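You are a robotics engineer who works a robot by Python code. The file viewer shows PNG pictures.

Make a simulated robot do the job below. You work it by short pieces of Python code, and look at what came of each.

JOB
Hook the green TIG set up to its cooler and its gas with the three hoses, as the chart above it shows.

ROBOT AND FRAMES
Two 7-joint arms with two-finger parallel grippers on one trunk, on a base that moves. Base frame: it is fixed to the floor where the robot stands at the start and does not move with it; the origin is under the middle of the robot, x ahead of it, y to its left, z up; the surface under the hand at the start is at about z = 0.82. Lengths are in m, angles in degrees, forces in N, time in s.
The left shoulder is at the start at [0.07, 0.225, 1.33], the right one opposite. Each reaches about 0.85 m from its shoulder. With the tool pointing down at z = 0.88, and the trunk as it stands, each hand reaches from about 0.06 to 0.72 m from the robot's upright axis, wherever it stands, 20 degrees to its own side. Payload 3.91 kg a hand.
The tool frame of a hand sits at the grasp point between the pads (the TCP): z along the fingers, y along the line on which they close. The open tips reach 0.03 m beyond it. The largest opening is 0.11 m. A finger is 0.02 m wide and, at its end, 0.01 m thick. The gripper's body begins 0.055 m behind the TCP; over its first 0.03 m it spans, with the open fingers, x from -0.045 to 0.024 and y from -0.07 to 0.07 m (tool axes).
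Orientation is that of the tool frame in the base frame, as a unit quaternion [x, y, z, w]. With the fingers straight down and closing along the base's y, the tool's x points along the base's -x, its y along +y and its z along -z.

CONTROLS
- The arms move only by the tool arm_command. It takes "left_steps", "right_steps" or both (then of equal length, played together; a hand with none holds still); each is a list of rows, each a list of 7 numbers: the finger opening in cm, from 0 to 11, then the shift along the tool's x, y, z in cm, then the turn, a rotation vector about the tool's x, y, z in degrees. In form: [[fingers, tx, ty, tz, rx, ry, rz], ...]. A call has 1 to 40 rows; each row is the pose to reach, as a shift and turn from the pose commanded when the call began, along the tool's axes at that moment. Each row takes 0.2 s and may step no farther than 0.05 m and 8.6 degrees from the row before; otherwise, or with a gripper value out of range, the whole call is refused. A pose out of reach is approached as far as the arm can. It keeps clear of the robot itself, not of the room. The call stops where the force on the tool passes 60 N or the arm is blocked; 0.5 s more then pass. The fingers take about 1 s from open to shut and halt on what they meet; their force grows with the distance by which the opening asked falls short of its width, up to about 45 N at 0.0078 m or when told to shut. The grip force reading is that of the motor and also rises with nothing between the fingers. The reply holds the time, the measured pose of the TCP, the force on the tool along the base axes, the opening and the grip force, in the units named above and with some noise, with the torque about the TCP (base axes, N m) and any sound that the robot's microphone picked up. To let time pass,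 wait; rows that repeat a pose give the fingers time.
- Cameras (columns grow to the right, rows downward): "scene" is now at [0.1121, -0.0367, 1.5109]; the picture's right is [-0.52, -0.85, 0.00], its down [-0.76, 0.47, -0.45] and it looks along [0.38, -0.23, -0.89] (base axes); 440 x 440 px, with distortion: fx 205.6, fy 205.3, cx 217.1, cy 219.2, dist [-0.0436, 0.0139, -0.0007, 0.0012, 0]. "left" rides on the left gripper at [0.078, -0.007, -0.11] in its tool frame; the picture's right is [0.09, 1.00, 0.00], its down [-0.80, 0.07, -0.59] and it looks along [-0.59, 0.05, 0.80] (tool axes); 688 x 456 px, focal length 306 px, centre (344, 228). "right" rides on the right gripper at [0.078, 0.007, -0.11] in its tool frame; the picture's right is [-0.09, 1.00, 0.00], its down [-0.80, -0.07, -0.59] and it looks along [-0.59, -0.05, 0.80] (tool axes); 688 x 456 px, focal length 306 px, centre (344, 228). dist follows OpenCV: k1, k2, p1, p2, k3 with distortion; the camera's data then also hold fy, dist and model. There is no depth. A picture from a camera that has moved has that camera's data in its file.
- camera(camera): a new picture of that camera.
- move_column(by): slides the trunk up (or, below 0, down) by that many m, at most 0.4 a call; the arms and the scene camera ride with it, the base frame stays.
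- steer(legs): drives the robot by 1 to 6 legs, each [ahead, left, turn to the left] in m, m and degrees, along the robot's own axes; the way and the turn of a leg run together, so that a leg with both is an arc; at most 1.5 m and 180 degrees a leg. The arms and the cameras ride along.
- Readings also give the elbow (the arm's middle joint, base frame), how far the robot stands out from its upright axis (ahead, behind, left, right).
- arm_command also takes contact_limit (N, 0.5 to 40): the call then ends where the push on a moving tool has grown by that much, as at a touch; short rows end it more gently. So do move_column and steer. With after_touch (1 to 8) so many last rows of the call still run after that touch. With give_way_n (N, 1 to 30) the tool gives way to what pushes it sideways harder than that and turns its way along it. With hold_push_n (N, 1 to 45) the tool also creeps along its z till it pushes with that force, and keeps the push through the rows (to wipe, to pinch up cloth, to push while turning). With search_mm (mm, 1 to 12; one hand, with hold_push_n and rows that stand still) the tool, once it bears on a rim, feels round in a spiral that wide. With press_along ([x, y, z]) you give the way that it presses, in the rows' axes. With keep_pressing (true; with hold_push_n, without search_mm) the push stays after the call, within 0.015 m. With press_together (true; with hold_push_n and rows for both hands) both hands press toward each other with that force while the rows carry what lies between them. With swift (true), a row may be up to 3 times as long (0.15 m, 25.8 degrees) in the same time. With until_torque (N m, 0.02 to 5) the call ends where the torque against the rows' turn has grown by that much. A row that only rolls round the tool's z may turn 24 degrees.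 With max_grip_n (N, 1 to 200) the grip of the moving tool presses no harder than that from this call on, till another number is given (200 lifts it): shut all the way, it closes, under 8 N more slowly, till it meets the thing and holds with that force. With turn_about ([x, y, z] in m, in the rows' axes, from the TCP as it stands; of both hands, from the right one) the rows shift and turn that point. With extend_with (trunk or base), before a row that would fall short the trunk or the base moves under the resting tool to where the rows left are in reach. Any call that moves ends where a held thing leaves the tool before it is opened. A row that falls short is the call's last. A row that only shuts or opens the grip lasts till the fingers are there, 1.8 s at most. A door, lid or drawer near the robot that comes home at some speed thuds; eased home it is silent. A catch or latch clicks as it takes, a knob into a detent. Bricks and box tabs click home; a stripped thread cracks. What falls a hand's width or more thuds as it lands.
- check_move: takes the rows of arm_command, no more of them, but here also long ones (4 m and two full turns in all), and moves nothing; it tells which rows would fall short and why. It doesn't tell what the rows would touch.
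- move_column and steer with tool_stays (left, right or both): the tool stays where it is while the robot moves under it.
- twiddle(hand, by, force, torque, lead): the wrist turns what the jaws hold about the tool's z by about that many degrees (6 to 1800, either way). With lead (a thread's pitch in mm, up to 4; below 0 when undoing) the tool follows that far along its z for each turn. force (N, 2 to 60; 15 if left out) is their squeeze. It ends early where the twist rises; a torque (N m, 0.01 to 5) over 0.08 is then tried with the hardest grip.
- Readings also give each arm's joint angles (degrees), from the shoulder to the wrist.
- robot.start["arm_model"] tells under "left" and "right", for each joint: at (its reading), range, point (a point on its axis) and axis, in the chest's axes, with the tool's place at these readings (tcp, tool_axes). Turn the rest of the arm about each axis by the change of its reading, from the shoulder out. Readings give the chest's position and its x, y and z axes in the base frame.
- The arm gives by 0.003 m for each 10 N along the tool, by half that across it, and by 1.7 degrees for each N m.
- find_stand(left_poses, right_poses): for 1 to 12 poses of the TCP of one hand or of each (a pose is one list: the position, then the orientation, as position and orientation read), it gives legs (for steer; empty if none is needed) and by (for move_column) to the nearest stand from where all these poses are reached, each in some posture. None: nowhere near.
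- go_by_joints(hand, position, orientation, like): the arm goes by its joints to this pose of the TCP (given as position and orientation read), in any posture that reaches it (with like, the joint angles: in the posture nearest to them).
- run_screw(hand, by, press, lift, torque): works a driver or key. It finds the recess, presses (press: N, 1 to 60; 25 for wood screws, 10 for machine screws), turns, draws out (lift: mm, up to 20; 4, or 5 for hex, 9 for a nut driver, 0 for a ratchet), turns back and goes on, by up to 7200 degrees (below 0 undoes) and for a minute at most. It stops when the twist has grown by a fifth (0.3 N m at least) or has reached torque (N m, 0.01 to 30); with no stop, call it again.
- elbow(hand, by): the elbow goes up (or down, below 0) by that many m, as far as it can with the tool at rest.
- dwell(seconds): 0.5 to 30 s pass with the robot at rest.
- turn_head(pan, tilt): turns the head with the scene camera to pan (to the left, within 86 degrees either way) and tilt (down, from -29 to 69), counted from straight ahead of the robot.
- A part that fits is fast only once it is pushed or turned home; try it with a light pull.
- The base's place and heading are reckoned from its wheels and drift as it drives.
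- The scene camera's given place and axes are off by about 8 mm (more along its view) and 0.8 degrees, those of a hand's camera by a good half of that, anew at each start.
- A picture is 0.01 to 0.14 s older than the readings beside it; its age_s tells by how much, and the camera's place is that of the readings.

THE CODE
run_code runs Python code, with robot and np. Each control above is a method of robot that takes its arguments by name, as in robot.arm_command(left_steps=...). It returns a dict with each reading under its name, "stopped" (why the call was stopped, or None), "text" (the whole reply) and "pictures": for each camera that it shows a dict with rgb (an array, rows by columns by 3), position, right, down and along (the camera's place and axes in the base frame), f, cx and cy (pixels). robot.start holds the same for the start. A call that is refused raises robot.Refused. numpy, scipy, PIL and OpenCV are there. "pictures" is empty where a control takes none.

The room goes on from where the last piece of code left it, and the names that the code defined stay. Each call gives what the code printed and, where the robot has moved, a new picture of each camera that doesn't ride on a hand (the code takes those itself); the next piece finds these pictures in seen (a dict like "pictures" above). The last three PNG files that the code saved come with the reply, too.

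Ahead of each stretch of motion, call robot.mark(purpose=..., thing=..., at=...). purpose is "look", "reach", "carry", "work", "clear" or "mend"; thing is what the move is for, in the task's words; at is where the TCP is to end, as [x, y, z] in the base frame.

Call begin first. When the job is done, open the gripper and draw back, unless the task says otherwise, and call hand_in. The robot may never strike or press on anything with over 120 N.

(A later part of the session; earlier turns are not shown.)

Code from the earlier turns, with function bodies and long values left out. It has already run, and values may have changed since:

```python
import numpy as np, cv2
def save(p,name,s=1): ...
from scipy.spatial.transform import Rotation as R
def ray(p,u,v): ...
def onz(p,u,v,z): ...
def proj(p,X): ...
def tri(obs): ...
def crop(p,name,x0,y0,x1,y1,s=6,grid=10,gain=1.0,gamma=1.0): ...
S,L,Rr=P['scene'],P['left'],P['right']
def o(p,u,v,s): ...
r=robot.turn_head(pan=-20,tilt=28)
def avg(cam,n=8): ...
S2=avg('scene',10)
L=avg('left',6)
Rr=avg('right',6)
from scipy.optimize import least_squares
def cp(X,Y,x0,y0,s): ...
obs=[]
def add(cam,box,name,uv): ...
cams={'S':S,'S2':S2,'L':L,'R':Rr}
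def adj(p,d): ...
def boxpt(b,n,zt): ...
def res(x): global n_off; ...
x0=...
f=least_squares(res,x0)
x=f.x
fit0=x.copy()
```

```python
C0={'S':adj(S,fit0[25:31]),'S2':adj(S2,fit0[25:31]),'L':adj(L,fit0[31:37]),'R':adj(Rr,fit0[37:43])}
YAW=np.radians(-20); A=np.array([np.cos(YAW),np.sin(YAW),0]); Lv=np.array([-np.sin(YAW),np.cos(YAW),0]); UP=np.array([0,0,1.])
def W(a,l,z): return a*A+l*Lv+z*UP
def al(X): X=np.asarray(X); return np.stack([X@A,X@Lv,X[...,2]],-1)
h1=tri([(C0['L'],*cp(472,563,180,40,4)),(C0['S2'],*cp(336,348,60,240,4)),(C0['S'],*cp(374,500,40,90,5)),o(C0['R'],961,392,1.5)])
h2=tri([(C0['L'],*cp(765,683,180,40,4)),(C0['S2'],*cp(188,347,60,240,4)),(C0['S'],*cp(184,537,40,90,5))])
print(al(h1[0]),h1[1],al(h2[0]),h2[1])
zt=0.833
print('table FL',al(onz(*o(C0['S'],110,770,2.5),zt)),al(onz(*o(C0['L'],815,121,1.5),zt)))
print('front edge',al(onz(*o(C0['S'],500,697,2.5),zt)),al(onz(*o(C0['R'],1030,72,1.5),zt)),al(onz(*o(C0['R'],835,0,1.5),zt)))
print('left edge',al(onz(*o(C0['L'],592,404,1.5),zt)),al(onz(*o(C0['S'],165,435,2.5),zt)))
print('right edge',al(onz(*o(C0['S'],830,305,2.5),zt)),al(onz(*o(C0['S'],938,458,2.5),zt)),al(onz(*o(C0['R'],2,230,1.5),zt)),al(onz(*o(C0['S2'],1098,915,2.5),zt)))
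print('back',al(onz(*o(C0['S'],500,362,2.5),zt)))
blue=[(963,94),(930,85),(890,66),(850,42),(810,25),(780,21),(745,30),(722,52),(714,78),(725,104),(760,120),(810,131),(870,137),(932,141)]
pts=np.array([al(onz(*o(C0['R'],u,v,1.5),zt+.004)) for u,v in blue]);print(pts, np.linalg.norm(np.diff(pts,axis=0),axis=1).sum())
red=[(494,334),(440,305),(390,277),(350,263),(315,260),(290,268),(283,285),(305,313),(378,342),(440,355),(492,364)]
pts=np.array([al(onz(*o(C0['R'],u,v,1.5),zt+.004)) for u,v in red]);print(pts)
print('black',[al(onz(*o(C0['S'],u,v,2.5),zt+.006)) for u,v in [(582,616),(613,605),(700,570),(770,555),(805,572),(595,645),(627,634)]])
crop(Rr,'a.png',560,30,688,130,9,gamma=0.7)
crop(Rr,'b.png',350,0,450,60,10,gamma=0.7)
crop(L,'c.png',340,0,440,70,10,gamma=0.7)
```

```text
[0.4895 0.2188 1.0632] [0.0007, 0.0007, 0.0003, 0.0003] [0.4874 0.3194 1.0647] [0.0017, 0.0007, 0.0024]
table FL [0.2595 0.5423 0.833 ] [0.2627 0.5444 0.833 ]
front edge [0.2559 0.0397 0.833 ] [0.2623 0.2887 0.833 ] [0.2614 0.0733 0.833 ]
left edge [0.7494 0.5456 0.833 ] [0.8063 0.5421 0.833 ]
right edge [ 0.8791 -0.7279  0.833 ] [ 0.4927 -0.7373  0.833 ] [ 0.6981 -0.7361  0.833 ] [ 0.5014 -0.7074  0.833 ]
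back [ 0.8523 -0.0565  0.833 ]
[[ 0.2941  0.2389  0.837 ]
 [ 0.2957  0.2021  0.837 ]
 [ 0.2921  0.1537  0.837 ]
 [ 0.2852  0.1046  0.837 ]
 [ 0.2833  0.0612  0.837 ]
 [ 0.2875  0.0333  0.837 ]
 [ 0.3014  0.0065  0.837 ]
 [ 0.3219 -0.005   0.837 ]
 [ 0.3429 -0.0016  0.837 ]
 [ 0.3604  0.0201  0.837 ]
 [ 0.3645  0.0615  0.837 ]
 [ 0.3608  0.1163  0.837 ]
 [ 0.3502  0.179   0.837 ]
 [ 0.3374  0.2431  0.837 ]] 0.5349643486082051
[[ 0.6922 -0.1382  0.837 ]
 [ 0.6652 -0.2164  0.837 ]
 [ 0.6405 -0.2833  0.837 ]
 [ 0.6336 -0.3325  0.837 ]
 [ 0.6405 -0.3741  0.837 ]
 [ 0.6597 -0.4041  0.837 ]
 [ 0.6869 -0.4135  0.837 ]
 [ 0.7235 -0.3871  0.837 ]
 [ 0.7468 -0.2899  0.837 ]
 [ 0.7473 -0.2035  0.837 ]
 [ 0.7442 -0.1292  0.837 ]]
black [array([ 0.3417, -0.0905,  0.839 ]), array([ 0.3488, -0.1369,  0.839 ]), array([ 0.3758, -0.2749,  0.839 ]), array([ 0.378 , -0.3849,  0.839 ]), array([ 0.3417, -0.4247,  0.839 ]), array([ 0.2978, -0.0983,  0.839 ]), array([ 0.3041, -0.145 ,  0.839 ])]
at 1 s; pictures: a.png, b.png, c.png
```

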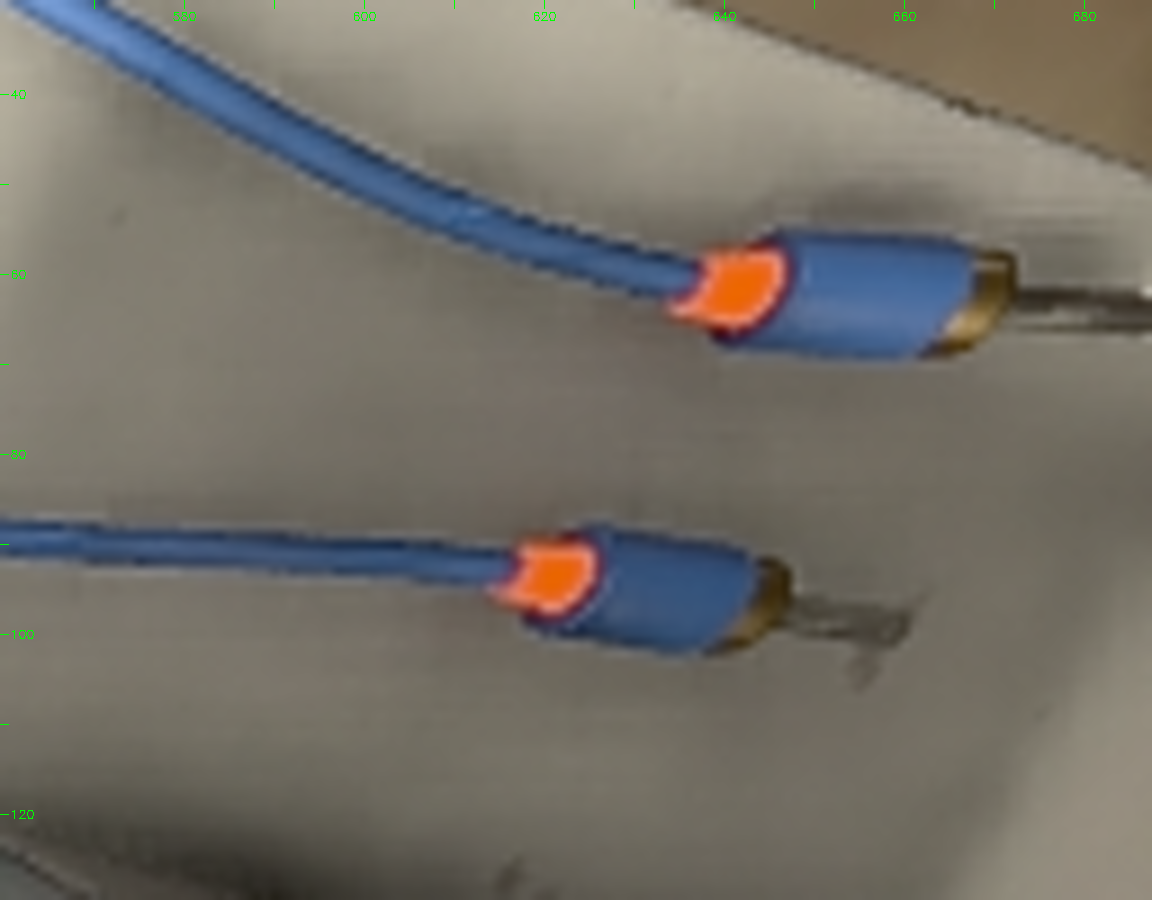

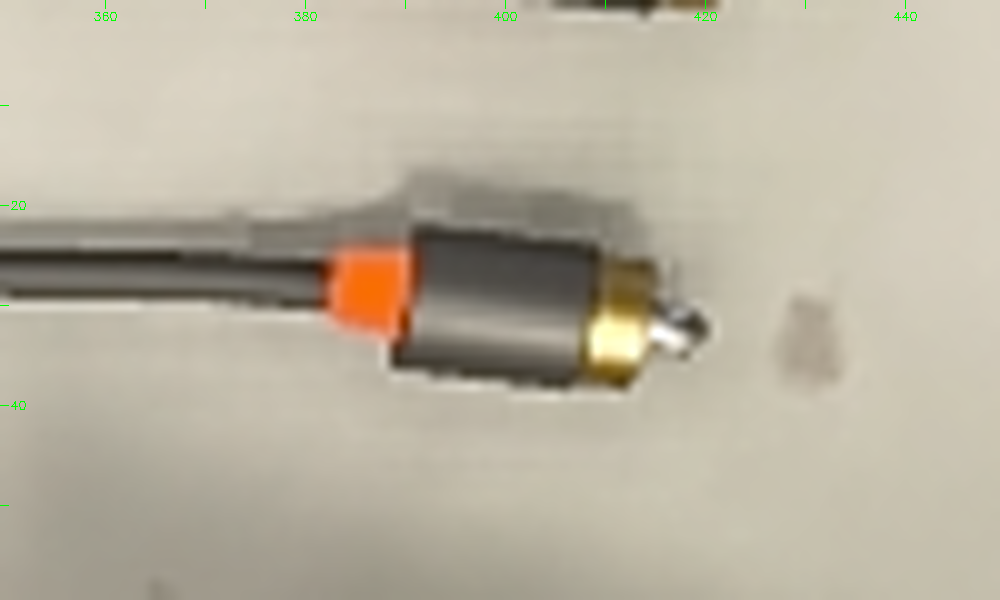

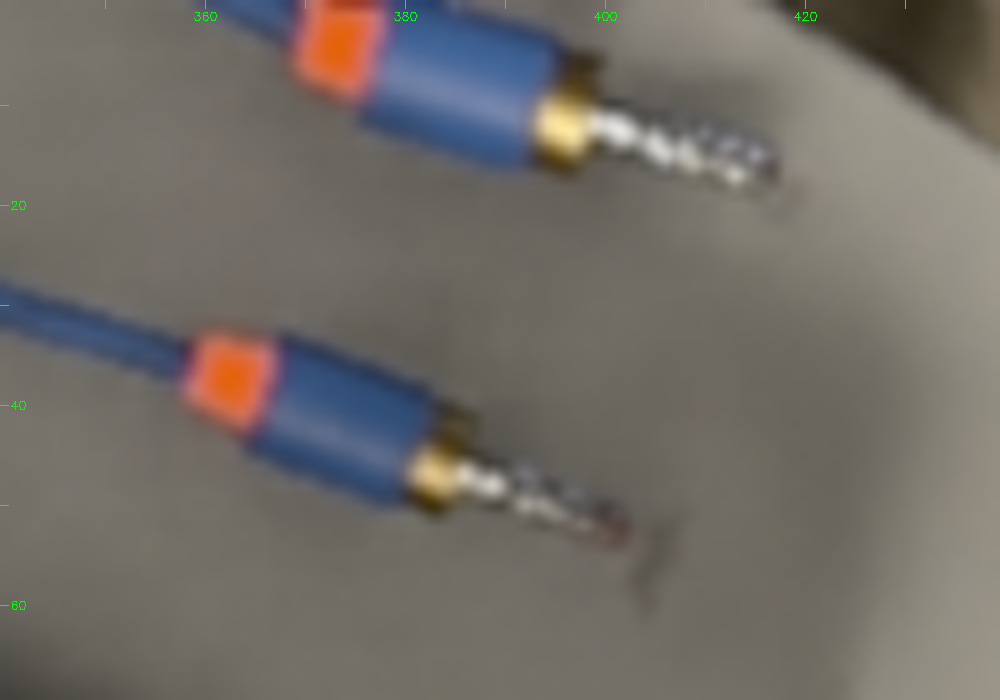

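```python
from scipy.spatial.transform import Slerp, RotationSpline
from scipy.interpolate import PchipInterpolator, CubicSpline
AM=robot.start['arm_model']
ST={'r':r}
def upd(r):
    ST['r']=r; return r
def state():
    return ST['r']
r=upd(robot.turn_head.__self__.start) if False else upd(r)
def pose(h,r=None):
    r=r or state(); return np.array(r[h+'_position'],float),R.from_quat(r[h+'_orientation'])
def chest(r=None):
    r=r or state(); return np.array(r['chest position'],float),np.array(r['chest axes'],float).T
def fk(h,q,ch=None):
    m=AM[h]; Rm=np.eye(3); t=np.zeros(3); pts=[]
    for i in range(7):
        ax=np.array(m['axis'][i]);ax/=np.linalg.norm(ax); p=np.array(m['point'][i])
        pts.append(Rm@p+t)
        Ri=R.from_rotvec(ax*np.radians(q[i]-m['at'][i])).as_matrix()
        t=t+Rm@(p-Ri@p); Rm=Rm@Ri
    cpos,cR=ch or chest()
    return cpos+cR@(Rm@np.array(m['tcp'])+t), R.from_matrix(cR@Rm@np.array(m['tool_axes']).T), [cpos+cR@p for p in pts]
def ik(h,p,Rt,q0,ch=None,w=0.0005):
    rg=np.array(AM[h]['range']); q0=np.clip(q0,rg[:,0]+2.1,rg[:,1]-2.1)
    def f(q):
        a,b,_=fk(h,q,ch); return np.r_[(a-p)*100,(b*Rt.inv()).as_rotvec()*20,(q-q0)*w]
    s=least_squares(f,q0,bounds=(rg[:,0]+2,rg[:,1]-2))
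    return s.x,np.linalg.norm(s.fun[:6])
def ori(head,tilt=0,roll=0):
    """head: direction (deg from table axis A, CCW) in which the plug/ -x tool points; tilt: lean of fingers toward it"""
    d=np.cos(np.radians(head))*A+np.sin(np.radians(head))*Lv; t=np.radians(tilt)
    z=np.sin(t)*d-np.cos(t)*UP; x=-np.cos(t)*d-np.sin(t)*UP; y=np.cross(z,x)
    return R.from_rotvec(d*np.radians(roll))*R.from_matrix(np.stack([x,y,z],1))
def path(p0,R0,g0,wps,step=0.04,ang=7.0,n=None):
    """wps: list of (pos,Rot,opening cm). smooth path, returns list of (p,R,g)"""
    Ps=[p0]+[np.array(w[0],float) for w in wps]; Rs=[R0]+[w[1] for w in wps]; G=[g0]+[w[2] for w in wps]
    s=[0]
    for i in range(1,len(Ps)):
        s.append(s[-1]+max(np.linalg.norm(Ps[i]-Ps[i-1])/step,np.degrees((Rs[i]*Rs[i-1].inv()).magnitude())/ang,0.3))
    s=np.array(s); Pa=al(np.array(Ps)); fp=PchipInterpolator(s,Pa); fg=PchipInterpolator(s,G); fr=Slerp(s,R.concatenate(Rs))
    N=n or max(2,int(np.ceil(s[-1]))+2)
    while True:
        k=np.arange(N)+.5; v=np.minimum(1,np.minimum(k,N-k)/2.0); u=np.cumsum(v)/v.sum()*s[-1]; u[-1]=s[-1]
        out=[(W(*fp(x)),fr(min(x,s[-1])),float(np.clip(fg(x),0,11))) for x in u]
        pp=[(p0,R0,g0)]+out
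        ok=all(np.linalg.norm(b[0]-a[0])<0.049 and np.degrees((b[1]*a[1].inv()).magnitude())<8.4 for a,b in zip(pp,pp[1:]))
        if ok or n: return out
        N+=1
def rows(p0,R0,pl):
    return [[round(g,3)]+list(np.round(R0.inv().apply(p-p0)*100,3))+list(np.round((R0.inv()*Rr_).as_rotvec(degrees=True),3)) for p,Rr_,g in pl]
GR={'left':11.0,'right':11.0}
def show(r,hs=('left','right')):
    print('t',r.get('clock'),'stopped:',r['stopped'])
    for h in hs:
        p,Rq=pose(h,r); M=Rq.as_matrix()
        print(h,'al',al(p),'x',al(M[:,0]).round(3),'z',al(M[:,2]).round(3),'F(al)',al(np.array(r[h+'_wrist_force'])).round(1),'T',al(np.array(r[h+'_wrist_torque'])).round(2),'open',r[h+'_opening'],'grip',r[h+'_grip_force'],'\n   q',r[h+'_joint angles'],'elbow',al(np.array(r[h+'_elbow'])))
    known=('clock','left_','right_','trunk travel','robot x','stands out','chest','head pan')
    ex=[l for l in r['text'].split('\n') if not l.startswith(known)]
    if ex: print('TEXT:',ex)
def mk(left=None,right=None,step=0.04,ang=7.0,hold=0):
    d={h:w for h,w in (('left',left),('right',right)) if w}
    pl={h:path(*pose(h),GR[h],w,step,ang) for h,w in d.items()}
    N=max(len(v) for v in pl.values())
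    pl={h:(pl[h] if len(pl[h])==N else path(*pose(h),GR[h],d[h],step,ang,n=N)) for h in d}
    return {h+'_steps':rows(*pose(h),pl[h]+[pl[h][-1]]*hold) for h in d},pl
def go(left=None,right=None,step=0.04,ang=7.0,hold=0,**kw):
    a,pl=mk(left,right,step,ang,hold)
    r=upd(robot.arm_command(**a,**kw))
    for h in pl: GR[h]=pl[h][-1][2]
    show(r,list(pl)); return r
def chk(left=None,right=None,step=0.04,ang=7.0):
    a,pl=mk(left,right,step,ang)
    print(len(list(a.values())[0]),'rows;',robot.check_move(**a)['text'])
for h in ['left','right']:
    p,Rq,_=fk(h,state()[h+'_joint angles']); print(p,pose(h)[0])
def best(h,p,Rt,dz=0,n=12):
    cp_,cR=chest(); ch=(cp_+[0,0,dz],cR); rg=np.array(AM[h]['range']); rs=np.random.RandomState(0); out=[]
    for k in range(n):
        q0=np.array(state()[h+'_joint angles']) if k==0 else rs.uniform(rg[:,0],rg[:,1])
        q,e=ik(h,p,Rt,q0,ch)
        if e<0.1: out.append((k,np.min(np.minimum(q-rg[:,0],rg[:,1]-q)).round(0),q.round(0).tolist(),al(fk(h,q,ch)[2][3]).round(2).tolist()))
    return out
for name,h,p,Rt in [('handle','right',W(.488,.269,1.064),ori(90)),('handle up','right',W(.488,.269,1.29),ori(90)),('park','right',W(.5,-.59,1.064),ori(90)),('blue pick','left',W(.333,.25,.865),ori(100,30)),('WIN','left',W(.63,.371,.9),ori(0,30)),('WOUT','right',W(.63,.274,.9),ori(0,30)),('GIN','right',W(.63,.177,.9),ori(0,30)),('red pick','right',W(.745,-.07,.865),ori(90,30)),('FLOW','left',W(.3,.22,.9),ori(0,30))]:
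    for dz in (0,-.1):
        b=best(h,p,Rt,dz,4); print(name,h,dz,b[:3])
```

```text
[0.4313 0.0876 1.2806] [0.4344 0.085  1.2786]
[ 0.3187 -0.3035  1.2391] [ 0.3226 -0.3047  1.2368]
handle right 0 [(1, np.float64(2.0), [97.0, -16.0, -108.0, 41.0, -82.0, 19.0, 77.0], [0.37, 0.01, 1.36])]
handle right -0.1 []
handle up right 0 []
handle up right -0.1 []
park right 0 [(0, np.float64(21.0), [-21.0, 126.0, -51.0, 76.0, -16.0, 47.0, 30.0], [0.3, -0.4, 1.48]), (1, np.float64(13.0), [10.0, 105.0, -38.0, 64.0, -71.0, 25.0, -9.0], [0.25, -0.46, 1.4])]
park right -0.1 [(0, np.float64(11.0), [-14.0, 136.0, -56.0, 77.0, -19.0, 57.0, 29.0], [0.28, -0.37, 1.43]), (1, np.float64(2.0), [5.0, 113.0, -29.0, 61.0, -82.0, 31.0, -14.0], [0.24, -0.45, 1.34])]
blue pick left 0 [(0, np.float64(5.0), [10.0, 13.0, -41.0, 94.0, -29.0, -110.0, 147.0], [0.03, 0.31, 1.04]), (2, np.float64(6.0), [18.0, 20.0, -60.0, 95.0, 13.0, -109.0, 120.0], [0.05, 0.35, 1.06])]
blue pick left -0.1 []
WIN left 0 [(0, np.float64(11.0), [84.0, 9.0, -136.0, 44.0, -22.0, 10.0, 126.0], [0.25, 0.37, 1.28]), (2, np.float64(37.0), [76.0, 14.0, -110.0, 41.0, -35.0, 1.0, 104.0], [0.24, 0.38, 1.25])]
WIN left -0.1 [(0, np.float64(14.0), [98.0, 16.0, -133.0, 59.0, -30.0, 10.0, 127.0], [0.24, 0.4, 1.26]), (2, np.float64(39.0), [87.0, 21.0, -108.0, 56.0, -44.0, -1.0, 109.0], [0.23, 0.42, 1.21])]
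WOUT right 0 [(2, np.float64(2.0), [58.0, -21.0, -48.0, 14.0, -5.0, -56.0, 72.0], [0.33, 0.01, 1.2])]
WOUT right -0.1 [(2, np.float64(10.0), [68.0, -13.0, -57.0, 29.0, -47.0, -63.0, 112.0], [0.37, -0.02, 1.13])]
GIN right 0 [(2, np.float64(27.0), [66.0, 4.0, -85.0, 46.0, -54.0, -43.0, 137.0], [0.4, -0.1, 1.21])]
GIN right -0.1 [(1, np.float64(2.0), [105.0, -8.0, -144.0, 65.0, -47.0, 5.0, -170.0], [0.4, -0.04, 1.29]), (2, np.float64(13.0), [84.0, 6.0, -99.0, 58.0, -69.0, -29.0, 159.0], [0.43, -0.1, 1.19])]
red pick right 0 []
red pick right -0.1 [(2, np.float64(2.0), [89.0, 30.0, -145.0, 39.0, -9.0, 55.0, 75.0], [0.44, -0.23, 1.21])]
FLOW left 0 [(0, np.float64(2.0), [94.0, 29.0, -145.0, 125.0, -21.0, -49.0, 141.0], [0.2, 0.45, 1.33]), (2, np.float64(19.0), [65.0, 51.0, -114.0, 125.0, -26.0, -54.0, 112.0], [0.08, 0.51, 1.24])]
FLOW left -0.1 [(0, np.float64(6.0), [109.0, 34.0, -135.0, 138.0, -44.0, -41.0, 159.0], [0.17, 0.47, 1.3]), (2, np.float64(7.0), [84.0, 48.0, -109.0, 137.0, -61.0, -47.0, 148.0], [0.12, 0.51, 1.2])]
at 1 s; pictures: none, as the robot has not moved
```

```python
def chs(a,l,hd,z=1.33):
    th=YAW+np.radians(hd); Rz=R.from_euler('z',th).as_matrix()
    return (W(a,l,z)+Rz@[0.006,0,0],Rz)
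def track(h,q0,seq,ch,sub=4):
    rg=np.array(AM[h]['range']); q=np.array(q0,float); p0,R0,_=fk(h,q,ch); out=[]
    for p,Rt in seq:
        sl=Slerp([0,1],R.concatenate([R0,Rt])); worst=0
        for u in np.linspace(0,1,sub+1)[1:]:
            pp=p0+(p-p0)*u; RR=sl(u); qq=q.copy()
            def f(x):
                a,b,_=fk(h,x,ch); m=np.minimum(x-rg[:,0],rg[:,1]-x)
                return np.r_[(a-pp)*100,(b*RR.inv()).as_rotvec()*20,(x-qq)*0.001,np.maximum(0,25-m)*0.003]
            s=least_squares(f,np.clip(q,rg[:,0]+1.1,rg[:,1]-1.1),bounds=(rg[:,0]+1,rg[:,1]-1),max_nfev=25,xtol=1e-4,ftol=1e-4); q=s.x; worst=max(worst,np.linalg.norm(s.fun[:6]))
        out.append((round(worst,1),int(np.min(np.minimum(q-rg[:,0],rg[:,1]-q))),q.round(0).astype(int).tolist())); p0,R0=p,Rt
    return out
import time
seq=[(W(.488,.269,1.14),ori(90)),(W(.488,.269,1.064),ori(90)),(W(.33,.15,1.11),ori(90)),(W(.33,-.2,1.11),ori(90)),(W(.39,-.58,1.064),ori(90)),(W(.687,-.41,1.1),ori(0)),(W(.687,-.41,.865),ori(0))]
t0=time.time()
for st in [(0,0,20,1.33),(0,.12,0,1.33),(0,.12,20,1.33),(0,.2,10,1.33),(0.05,.15,0,1.33),(0,.12,10,1.42)]:
    print(st)
    for z in track('right',state()['right_joint angles'],seq,chs(*st),3): print('   ',z)
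print(time.time()-t0)
print(robot.find_stand(right_poses=[list(p)+list(Rt.as_quat()) for p,Rt in seq]))
```

```text
(0, 0, 20, 1.33)
    (np.float64(14.9), 1, [-65, 146, 69, 107, -47, 13, 100])
    (np.float64(16.4), 1, [-65, 146, 59, 110, -38, 9, 99])
    (np.float64(12.9), 1, [-65, 146, 74, 128, -59, 13, 117])
    (np.float64(3.6), 1, [9, 104, -5, 143, -83, 19, 72])
    (np.float64(0.0), 23, [38, 123, -75, 91, -58, 25, -1])
    (np.float64(0.0), 6, [-59, 132, 13, 48, -59, 49, 111])
    (np.float64(8.2), 1, [-65, 127, -2, 73, -13, 23, 141])
(0, 0.12, 0, 1.33)
    (np.float64(17.3), 1, [-65, 146, 72, 115, -43, 12, 88])
    (np.float64(18.9), 1, [-65, 146, 62, 117, -36, 7, 86])
    (np.float64(14.6), 1, [-65, 146, 75, 132, -59, 13, 101])
    (np.float64(0.5), 7, [-8, 122, 4, 136, -63, 18, 54])
    (np.float64(0.0), 23, [-43, 123, -15, 61, -39, 49, 4])
    (np.float64(5.9), 1, [-65, 146, 10, 46, -28, 51, 127])
    (np.float64(16.2), 1, [-65, 145, -1, 72, -7, 21, 142])
(0, 0.12, 20, 1.33)
    (np.float64(7.0), 1, [-65, 146, 72, 106, -64, 17, 95])
    (np.float64(8.2), 1, [-65, 146, 59, 109, -51, 12, 96])
    (np.float64(5.0), 1, [-65, 146, 76, 134, -74, 15, 120])
    (np.float64(3.6), 1, [67, 127, -65, 143, -83, 14, 40])
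    (np.float64(0.0), 33, [18, 112, -73, 58, -50, 45, -13])
    (np.float64(0.3), 1, [-65, 130, -19, 36, 0, 70, 147])
    (np.float64(10.0), 1, [-65, 117, -4, 63, -13, 25, 130])
(0, 0.2, 10, 1.33)
    (np.float64(7.1), 1, [-65, 146, 72, 109, -64, 16, 88])
    (np.float64(8.3), 1, [-65, 146, 60, 111, -51, 11, 88])
    (np.float64(4.7), 1, [-54, 146, 65, 137, -66, 17, 110])
    (np.float64(0.9), 11, [35, 127, -47, 132, -66, 18, 31])
    (np.float64(0.0), 12, [-53, 110, -30, 34, -13, 67, 15])
    (np.float64(5.1), 1, [-65, 137, -15, 38, -3, 60, 142])
    (np.float64(14.9), 1, [-65, 125, -3, 64, -10, 23, 128])
(0.05, 0.15, 0, 1.33)
    (np.float64(14.2), 1, [-65, 146, 74, 119, -49, 13, 92])
    (np.float64(15.7), 1, [-65, 146, 63, 121, -39, 7, 89])
    (np.float64(11.9), 1, [-65, 146, 78, 139, -63, 14, 108])
    (np.float64(2.0), 1, [20, 117, -21, 142, -70, 16, 45])
    (np.float64(0.0), 28, [-35, 119, -22, 60, -42, 48, -4])
    (np.float64(3.2), 1, [-65, 146, 2, 45, -23, 59, 128])
    (np.float64(13.9), 1, [-65, 140, -2, 73, -8, 21, 136])
(0, 0.12, 10, 1.42)
    (np.float64(13.9), 1, [-65, 146, 59, 113, -41, 8, 91])
    (np.float64(16.6), 1, [-65, 146, 49, 115, -31, 4, 89])
    (np.float64(12.6), 1, [-65, 146, 56, 132, -50, 2, 104])
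    (np.float64(0.0), 6, [-2, 122, -30, 138, -46, 2, 50])
    (np.float64(0.0), 25, [-40, 110, -30, 59, -24, 44, 10])
    (np.float64(5.3), 1, [-65, 139, -8, 54, -9, 46, 141])
    (np.float64(19.3), 1, [-65, 125, -1, 75, -9, 14, 131])
9.092748641967773
{'stopped': None, 'text': 'legs: [[0.075, 0.075, 0.0], [0.0, 0.0, 15.0]]\nby: -0.2', 'legs': [[0.075, 0.075, 0.0], [0.0, 0.0, 15.0]], 'by': -0.2, 'pictures': {}}
at 1 s; pictures: scene
```

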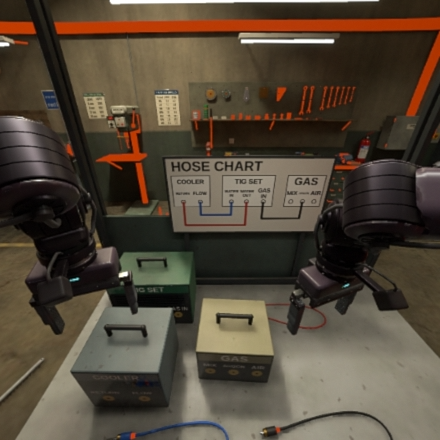

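```python
t0=time.time()
seq=[(W(.488,.269,1.14),ori(90)),(W(.488,.269,1.064),ori(90)),(W(.33,.15,1.11),ori(90)),(W(.33,-.2,1.11),ori(90)),(W(.39,-.58,1.064),ori(90)),(W(.687,-.41,1.1),ori(0)),(W(.687,-.41,.865),ori(0))]
for st in [(0,0,20,1.33),(0,.12,0,1.33),(0,.12,20,1.33),(0,.12,20,1.2),(0,.2,10,1.25),(0.05,.15,0,1.25),(0.05,.05,30,1.2)]:
    print(st)
    for z in track('right',[110,0,-110,60,-70,20,70],seq,chs(*st),3): print('   ',z)
chk(right=[(W(.4,.0,1.22),ori(50),6),(W(.47,.22,1.2),ori(90),6),(W(.488,.269,1.064),ori(90),6)],left=[(W(.3,.6,1.25),ori(20),11)])
```

```text
(0, 0, 20, 1.33)
    (np.float64(0.0), 5, [117, -17, -128, 55, -65, 47, 94])
    (np.float64(0.0), 6, [106, -17, -127, 53, -64, 37, 93])
    (np.float64(0.0), 24, [124, 6, -113, 113, -60, 24, 126])
    (np.float64(4.8), 1, [149, 71, -146, 143, -83, 17, 83])
    (np.float64(13.5), 18, [48, 122, -77, 89, -66, 21, -5])
    (np.float64(0.0), 7, [-58, 133, 10, 50, -57, 50, 113])
    (np.float64(8.2), 1, [-65, 127, -2, 73, -13, 23, 141])
(0, 0.12, 0, 1.33)
    (np.float64(0.0), 1, [116, -22, -117, 57, -71, 41, 80])
    (np.float64(0.0), 1, [105, -22, -118, 56, -69, 31, 80])
    (np.float64(0.0), 24, [124, 6, -110, 118, -60, 23, 112])
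    (np.float64(1.1), 1, [149, 74, -146, 133, -83, 12, 53])
    (np.float64(5.2), 3, [112, 71, -132, 41, -81, 21, -31])
    (np.float64(4.8), 1, [96, 27, -146, 16, -61, 50, 95])
    (np.float64(6.7), 1, [69, 25, -146, 7, -27, 46, 121])
(0, 0.12, 20, 1.33)
    (np.float64(0.0), 22, [124, 7, -125, 88, -62, 35, 99])
    (np.float64(0.0), 22, [113, 8, -124, 86, -60, 25, 98])
    (np.float64(0.0), 9, [128, 28, -117, 134, -61, 19, 123])
    (np.float64(14.0), 1, [138, 62, -146, 143, -83, 9, 89])
    (np.float64(0.0), 30, [20, 111, -73, 57, -53, 43, -15])
    (np.float64(0.3), 1, [-65, 130, -19, 36, -1, 70, 147])
    (np.float64(10.0), 1, [-65, 117, -4, 63, -13, 25, 130])
(0, 0.12, 20, 1.2)
    (np.float64(0.0), 18, [141, 3, -129, 82, -64, 55, 94])
    (np.float64(0.0), 20, [132, 6, -126, 87, -62, 43, 98])
    (np.float64(0.0), 13, [150, 31, -112, 131, -64, 45, 120])
    (np.float64(16.0), 1, [169, 44, -146, 143, -83, 44, 86])
    (np.float64(50.6), 1, [138, 31, -146, 143, -83, 24, 103])
    (np.float64(46.7), 1, [123, 55, -146, 23, -83, 31, 75])
    (np.float64(3.1), 1, [78, 49, -146, 7, -51, 59, 98])
(0, 0.2, 10, 1.25)
    (np.float64(0.0), 21, [136, 6, -125, 89, -62, 46, 90])
    (np.float64(0.0), 22, [126, 7, -124, 91, -60, 35, 93])
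    (np.float64(0.0), 7, [146, 34, -117, 137, -61, 36, 110])
    (np.float64(16.7), 1, [161, 49, -146, 143, -83, 27, 79])
    (np.float64(40.0), 17, [-49, 113, -29, 27, -39, 75, -7])
    (np.float64(3.9), 1, [-65, 137, -17, 27, 1, 74, 146])
    (np.float64(10.5), 1, [-65, 129, -5, 57, -11, 34, 131])
(0.05, 0.15, 0, 1.25)
    (np.float64(0.0), 10, [135, -12, -116, 79, -62, 50, 94])
    (np.float64(0.0), 10, [125, -12, -116, 82, -61, 38, 96])
    (np.float64(0.0), 14, [137, 16, -101, 129, -60, 36, 119])
    (np.float64(7.3), 1, [167, 57, -146, 143, -83, 31, 66])
    (np.float64(14.4), 1, [127, 72, -146, 34, -83, 23, -40])
    (np.float64(4.0), 1, [107, 31, -146, 18, -77, 47, 80])
    (np.float64(3.3), 1, [77, 29, -146, 10, -43, 52, 105])
(0.05, 0.05, 30, 1.2)
    (np.float64(0.0), 20, [143, 6, -127, 88, -64, 54, 107])
    (np.float64(0.0), 21, [134, 9, -125, 93, -61, 42, 111])
    (np.float64(0.0), 11, [148, 28, -105, 132, -62, 46, 140])
    (np.float64(16.9), 1, [169, 44, -146, 143, -83, 57, 94])
    (np.float64(37.8), 4, [49, 140, -80, 75, -80, 34, -29])
    (np.float64(0.0), 15, [-18, 131, -31, 60, -64, 59, 100])
    (np.float64(0.0), 27, [-39, 110, -14, 62, -44, 37, 113])
16 rows; left hand would fall short: row 12, 13, 14, 15, 16 (row 12: joint 3, 5 at its end (1 is at the shoulder); short by 0.023 m and 0.0 degrees; another posture of the arm reaches the last pose; with extend_with the robot looks for a place from which the rows are in reach)
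right hand would fall short: row 7, 8, 9, 10, 11, 12, 13, 14, 15, 16 (row 7: joint 2, 5 at its end (1 is at the shoulder); short by 0.029 m and 4.0 degrees; no clear posture reaches the last pose from here; it does with the base 0.0 m ahead and 0.1 to the left; it does with the tool turned by [14.0, 6.0, 0.0] degrees about the base axes; with extend_with the robot looks for a place from which the rows are in reach)
at 1 s; pictures: scene
```

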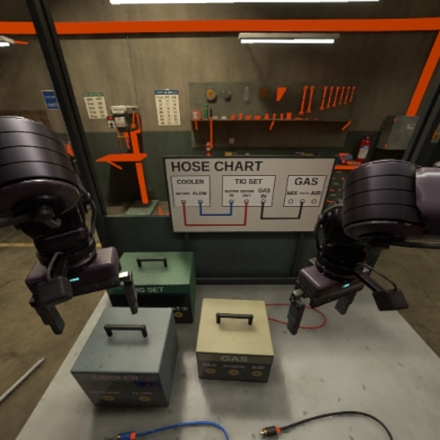

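```python
robot.mark(purpose="look",thing="floor and table to the right, where the cooler can stand meanwhile",at=[0.4347,0.0852,1.2791])
r=upd(robot.turn_head(pan=-80,tilt=55))
S3=avg('scene',4)
crop(S3,'a.png',0,0,440,440,2.5,grid=20,gamma=0.7)
```

```text
at 3 s; pictures: scene, a.png
```

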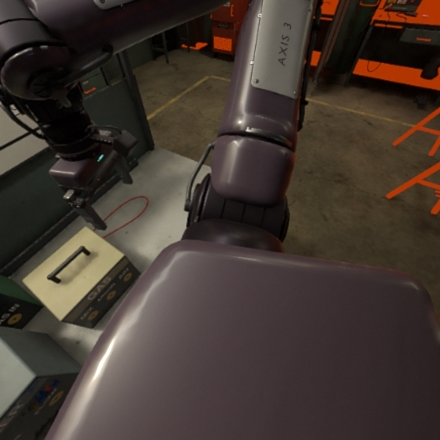

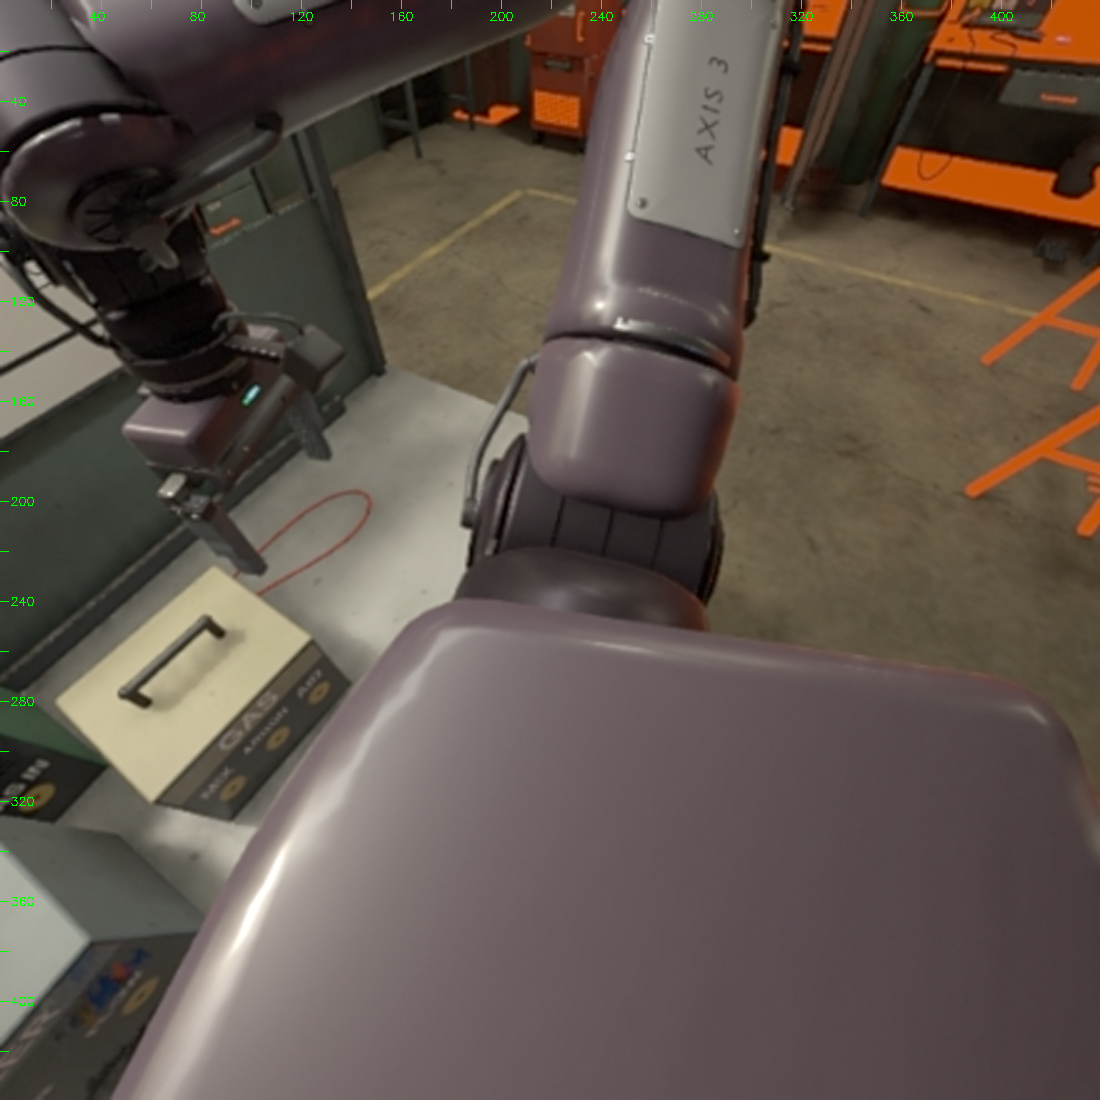

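```python
print(al(onz(*o(S3,968,492,2.5),0)))
wp=[(W(.488,.269,1.125),ori(90),5.5)]
chk(left=wp+[(W(.488,.269,1.062),ori(90),5.5)])
robot.mark(purpose="reach",thing="cooler handle",at=list(W(.488,.269,1.062)))
upd(robot.turn_head(pan=0,tilt=50))
r=go(left=wp)
L1=avg('left',3); save(L1,'l.png',1.5)
print(proj(L1,[h1[0],h2[0]]))
```

```text
[-0.7165 -2.07    0.    ]
14 rows; left hand would fall short: row 4, 5, 6, 7, 8, 9, 10, 11, 12, 13, 14 (row 4: joint 5, 7 at its end (1 is at the shoulder); short by 0.003 m and 1.0 degrees; another posture of the arm reaches the last pose; with extend_with the robot looks for a place from which the rows are in reach)
t 7.1 stopped: None
left al [0.3952 0.2371 1.2548] x [-0.852 -0.524  0.002] z [-0.001 -0.003 -1.   ] F(al) [-0.4  0.1  0.4] T [ 0.02 -0.02  0.  ] open 0.1001 grip 0.1 
   q [133.2, 24.4, -109.5, 100.4, -83.3, 38.1, 173.2] elbow [0.1519 0.405  1.5176]
TEXT: ['left hand out of reach, approached as far as the arm can: row 3 (row 3: joint 5, 7 at its end (1 is at the shoulder); short by 0.003 m and 1.0 degrees)', "left joints allow a turn about the tool's z of: [360.0, 0.0]"]
[[279.6086 169.3875]
 [354.8984 215.5808]]
at 7 s; pictures: scene, l.png
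```

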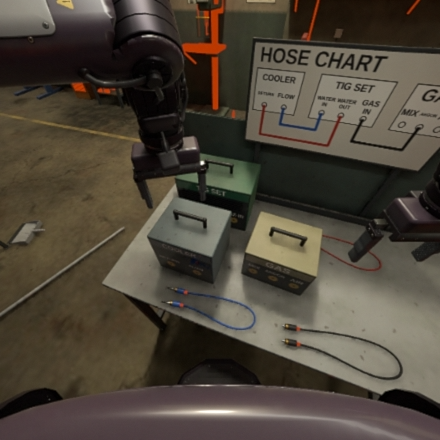

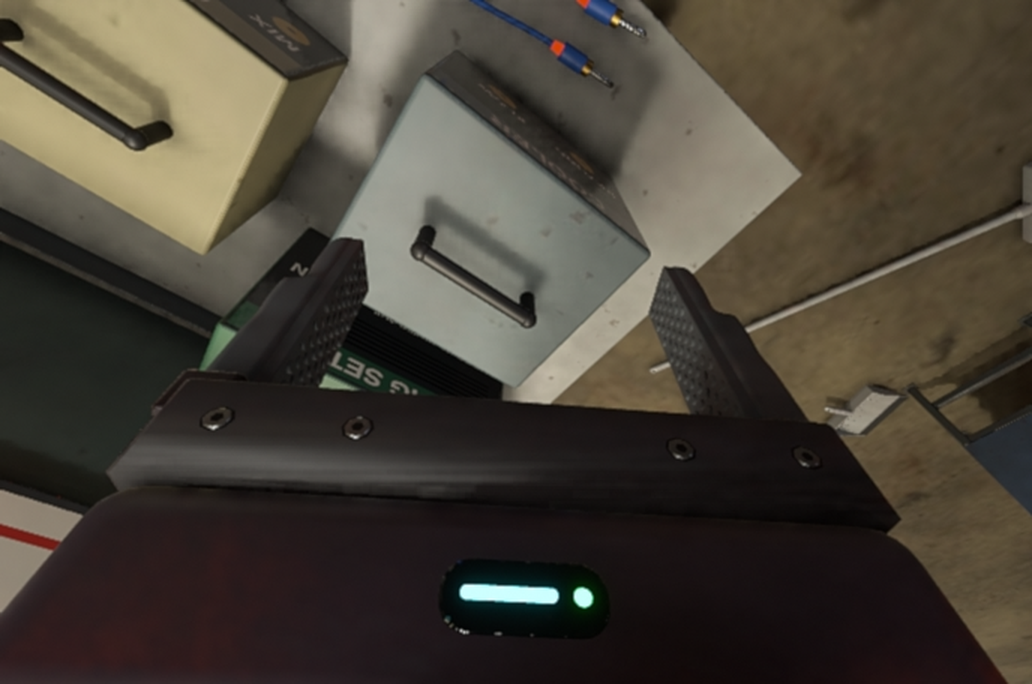

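```python
def go(left=None,right=None,step=0.04,ang=7.0,hold=0,force=False,**kw):
    a,pl=mk(left,right,step,ang,hold)
    t=robot.check_move(**a)['text']
    if 'fall short' in t and not force:
        print('NOT RUN:',t); raise RuntimeError('check failed')
    r=upd(robot.arm_command(**a,**kw))
    for h in pl: GR[h]=pl[h][-1][2]
    show(r,list(pl)); return r
GR['left']=10.0
wp=[(W(.488,.269,1.125),ori(-90),5.5)]
chk(left=wp+[(W(.488,.269,1.062),ori(-90),5.5)])
r=go(left=wp,ang=8)
L2=avg('left',3); save(L2,'l.png',1.5)
print(proj(L2,[h1[0],h2[0]])*1.5)
```

```text
21 rows; every row is in reach
t 11.6 stopped: None
left al [0.4902 0.2691 1.1245] x [0.004 1.    0.003] z [-0.     0.003 -1.   ] F(al) [-0.7 -0.4 -0.1] T [-0.01  0.07 -0.03] open 0.0546 grip 0.0 
   q [121.6, 12.0, -128.7, 82.4, -62.8, 34.4, 47.9] elbow [0.215  0.3705 1.4761]
TEXT: ["left joints allow a turn about the tool's z of: [230.0, -130.0]"]
[[507.8938 345.2533]
 [524.2885 107.5445]]
at 12 s; pictures: scene, l.png
```

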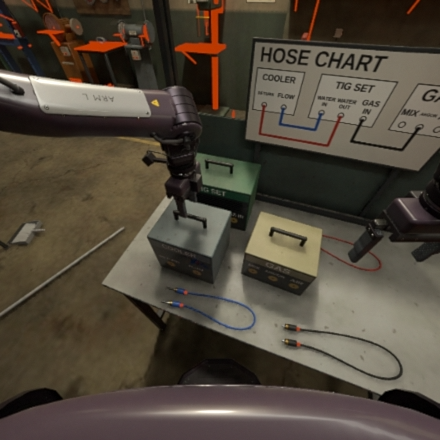

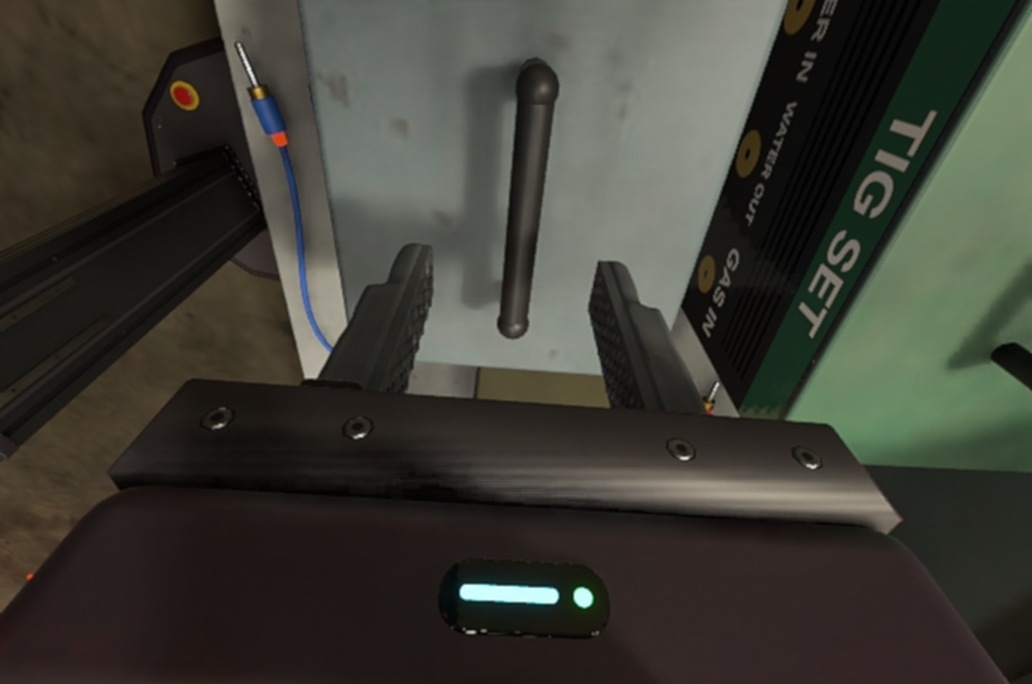

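```python
S4=avg('scene',8)
crop(S4,'a.png',90,150,340,350,4,gamma=0.7)
crop(L2,'b.png',400,0,620,300,4,gamma=0.6)
crop(L1,'c.png',60,0,560,280,2.4,grid=20,gamma=0.6)
```

```text
at 12 s; pictures: a.png, b.png, c.png
```

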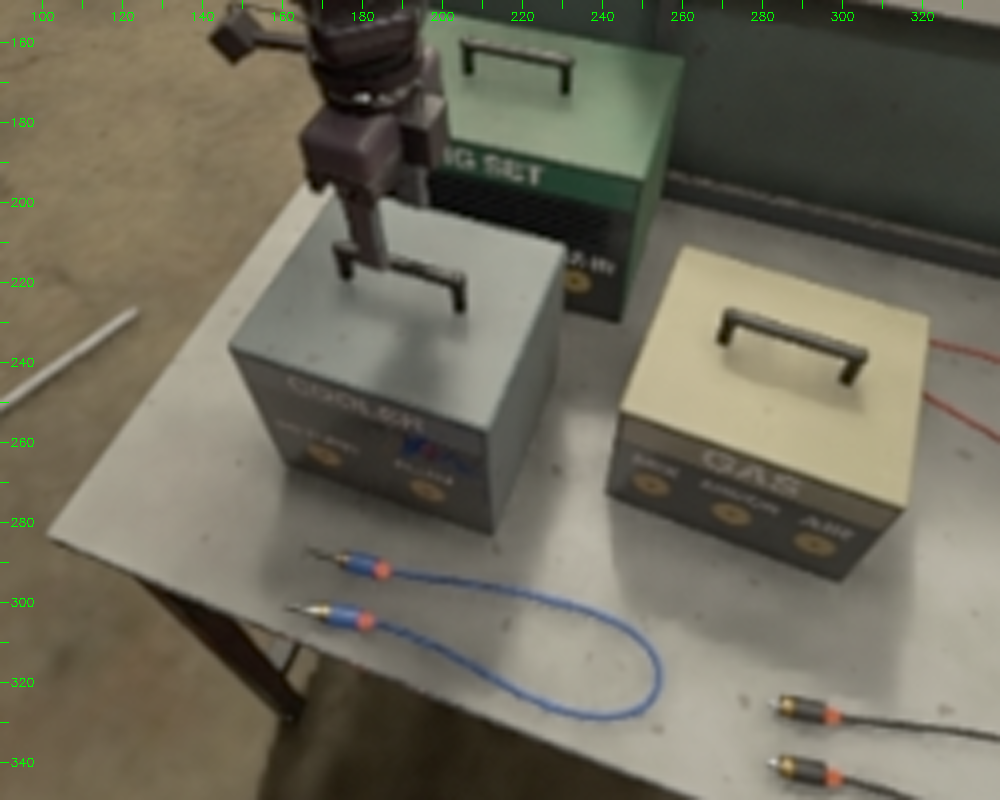

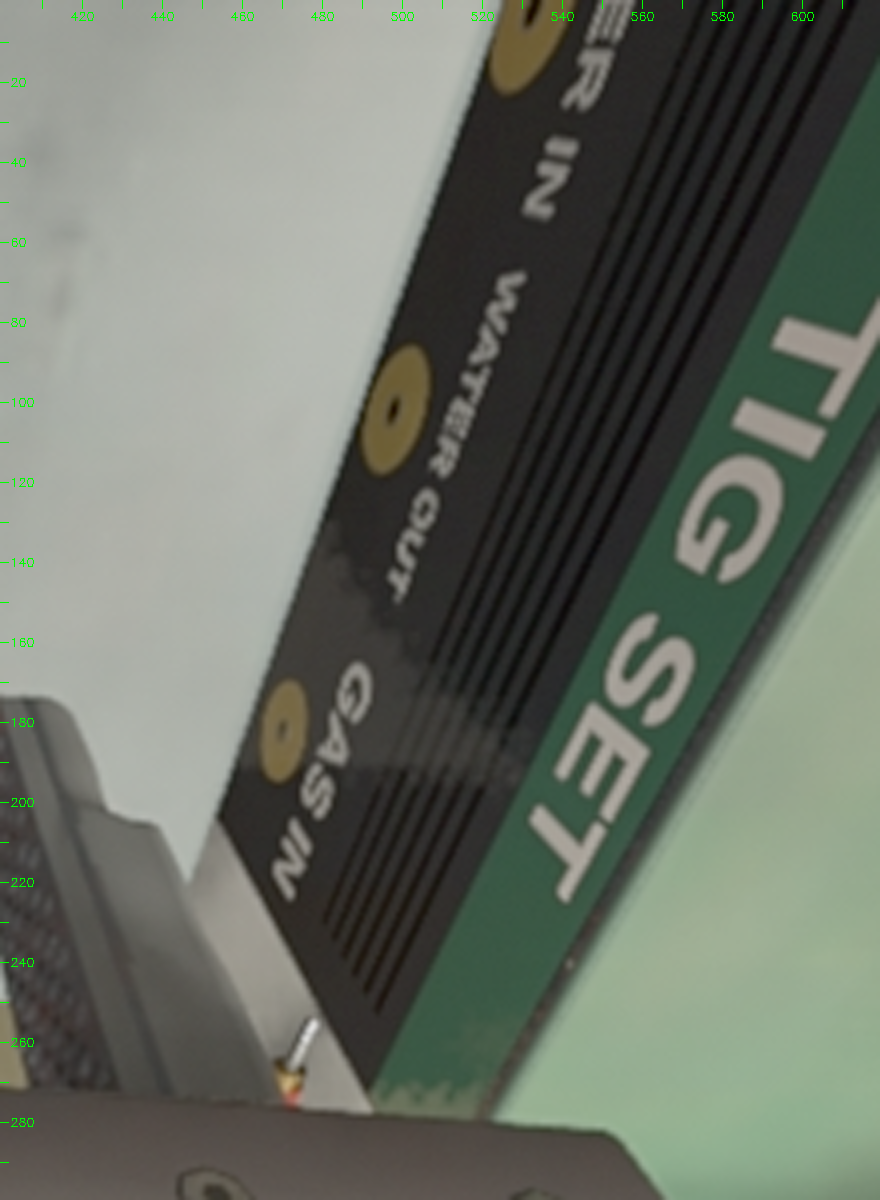

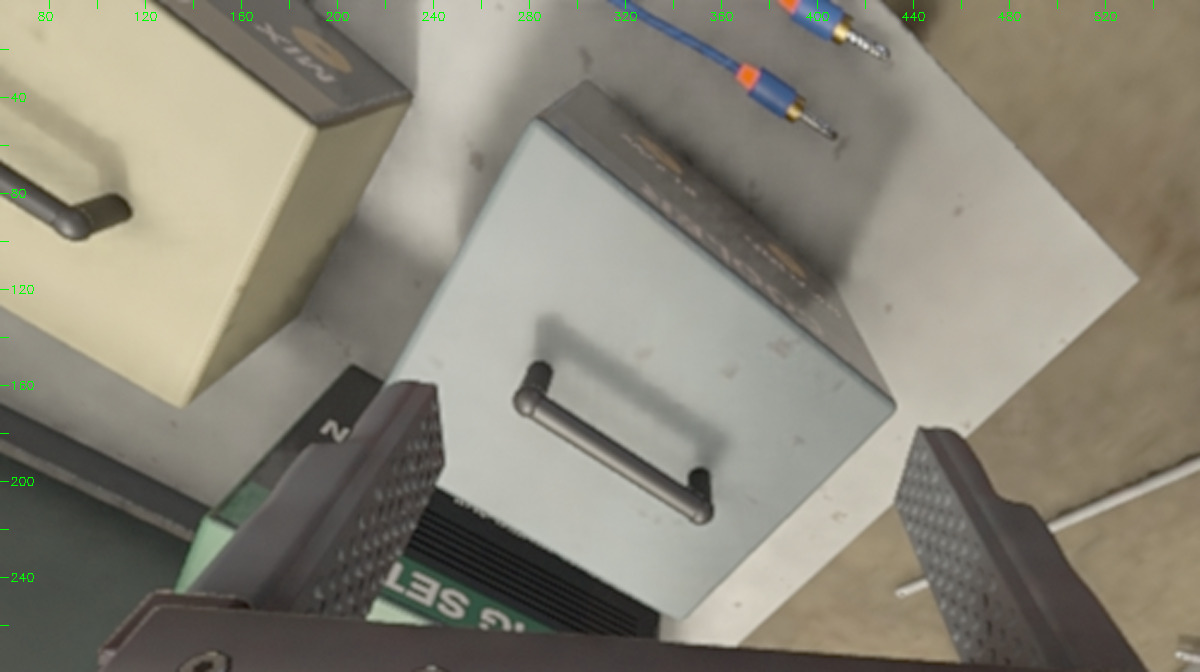

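```python
cams.update({'S4':S4,'L1':L1,'L2':L2})
obs=[ob for ob in obs if not (ob[0]=='L' and ob[1]=='t')]
for b,n,X,Y in [('c','tFL',231,346),('c','tFR',486,429),('c','tBR',563,246),('c','bFR',494,534),('c','bFL',288,465),('c','s0',324,453),('c','s1',428,490),
 ('g','tFL',620,410),('g','tFR',906,508),('g','tBR',929,317),('g','tBL',683,248),('g','bFL',609,494),('g','bFR',840,580),('g','s0',651,484),('g','s1',731,512),('g','s2',814,544),
 ('t','tFR',643,178),('t','tBR',684,59),('t','bFR',621,322),('t','s2',575,281)]:
    add('S4',b,n,cp(X,Y,90,150,4))
for b,n,X,Y in [('t','s0',531,8),('t','s1',394,410),('t','s2',283,730)]: add('L2',b,n,cp(X,Y,400,0,4))
for b,n,X,Y in [('c','tFL',897,407),('c','tFR',537,118),('c','tBL',681,620),('c','bFR',587,80),('c','s1',659,155),('c','s0',789,262),('g','tFL',316,128),('g','bFL',413,97),('g','tBL',183,408),('g','bBL',301,314),('g','s0',323,50),('t','bFR',353,364),('t','tFR',207,518)]:
    add('L1',b,n,cp(X,Y,60,0,2.4))
free={'h1':[('L',cp(472,563,180,40,4)),('S2',cp(336,348,60,240,4)),('S',cp(374,500,40,90,5)),('R',cp(961,392,0,0,1.5)),('L1',cp(528,400,60,0,2.4)),('L2',cp(513,324,0,0,1.5))],
 'h2':[('L',cp(765,683,180,40,4)),('S2',cp(188,347,60,240,4)),('S',cp(184,537,40,90,5)),('L1',cp(700,511,60,0,2.4)),('L2',cp(537,83,0,0,1.5))],
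 'tFL':[('S',cp(110,770,0,0,2.5)),('L',cp(815,121,0,0,1.5)),('L1',cp(1139,279,60,0,2.4)),('S4',cp(49,535,90,150,4))],
 'b1':[('S',cp(485,884,40,90,5)),('L',cp(232,378,340,0,10)),('R',cp(551,577,560,30,9)),('L1',cp(749,76,60,0,2.4)),('S4',cp(383,570,90,150,4))],
 'b2':[('S',cp(497,947,40,90,5)),('L',cp(338,48,340,0,10)),('R',cp(742,288,560,30,9)),('L2',cp(279,139,0,0,1.5)),('S4',cp(366,621,90,150,4))],
 'k1':[('S',cp(1024,762,40,90,5)),('R',cp(370,291,350,0,10)),('S4',cp(833,716,90,150,4))]}
fn=list(free)
def res(x):
    global n_off
    zt=x[0]; B={'c':x[1:9],'g':x[9:17],'t':x[17:25]}
    D={'S':x[25:31],'L':x[31:37],'R':x[37:43]}
    C={k:adj(cams[k],D[k[0]]) for k in cams}
    out=[]
    for c,b,n,uv in obs:
        n_off={'s0':.5,'s1':-.5} if b=='c' else {'s0':1,'s1':0,'s2':-1}
        out+=list((proj(C[c],boxpt(B[b],n,zt))[0]-uv)/(0.5 if n[0]=='s' else 0.9))
    for i,k in enumerate(fn):
        for c,uv in free[k]: out+=list((proj(C[c],x[43+3*i:46+3*i])[0]-uv)/0.6)
    out+=list(x[25:28]/0.008)+list(x[28:31]/0.01)+list(x[31:34]/0.003)+list(x[34:37]/0.006)+list(x[37:40]/0.003)+list(x[40:43]/0.006)
    return np.array(out)
x0=np.r_[fit0,np.concatenate([tri([(cams[c],*uv) for c,uv in free[k]])[0] for k in fn])]
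f=least_squares(res,x0,loss='soft_l1'); x=f.x; fit1=x.copy()
print(f.cost,len(f.fun)); print(x[0]); 
for k,i in [('c',1),('g',9),('t',17)]: print(k,al(np.r_[x[i:i+2],0])[:2],np.degrees(x[i+2])+20,x[i+3:i+8])
print(x[25:43].reshape(3,6))
for i,k in enumerate(fn): print(k,al(x[43+3*i:46+3*i]))
CAL={'scene':x[25:31],'left':x[31:37],'right':x[37:43]}
print('red tip',al(onz(adj(L2,CAL['left']),*cp(314,1019,400,0,4),x[0]+.01)),al(onz(adj(L2,CAL['left']),*cp(290,1082,400,0,4),x[0]+.01)))
```

```text
54.68502729919565 278
0.8245815758101518
c [0.4    0.2727] -0.022954621139025022 [0.2163 0.1883 0.1908 0.1017 0.0511]
g [ 0.4659 -0.0274] -3.018218950475436 [0.2177 0.1869 0.1534 0.0706 0.0539]
t [0.6638 0.2665] 1.776614483738463 [0.2954 0.1886 0.2132 0.0952 0.052 ]
[[-0.0007 -0.0052 -0.0081  0.     -0.0033  0.0035]
 [ 0.0027  0.0024 -0.0013 -0.004  -0.0006 -0.005 ]
 [-0.0021 -0.0022  0.0065 -0.0001 -0.0165 -0.0036]]
h1 [0.4938 0.2215 1.0545]
h2 [0.4937 0.3237 1.0539]
tFL [0.2621 0.5545 0.8144]
b1 [0.338  0.2435 0.8263]
b2 [0.2936 0.2369 0.8296]
k1 [ 0.3494 -0.1392  0.8289]
red tip [0.7483 0.0134 0.8346] [ 0.7508 -0.0247  0.8346]
at 12 s; pictures: none, as the robot has not moved
```

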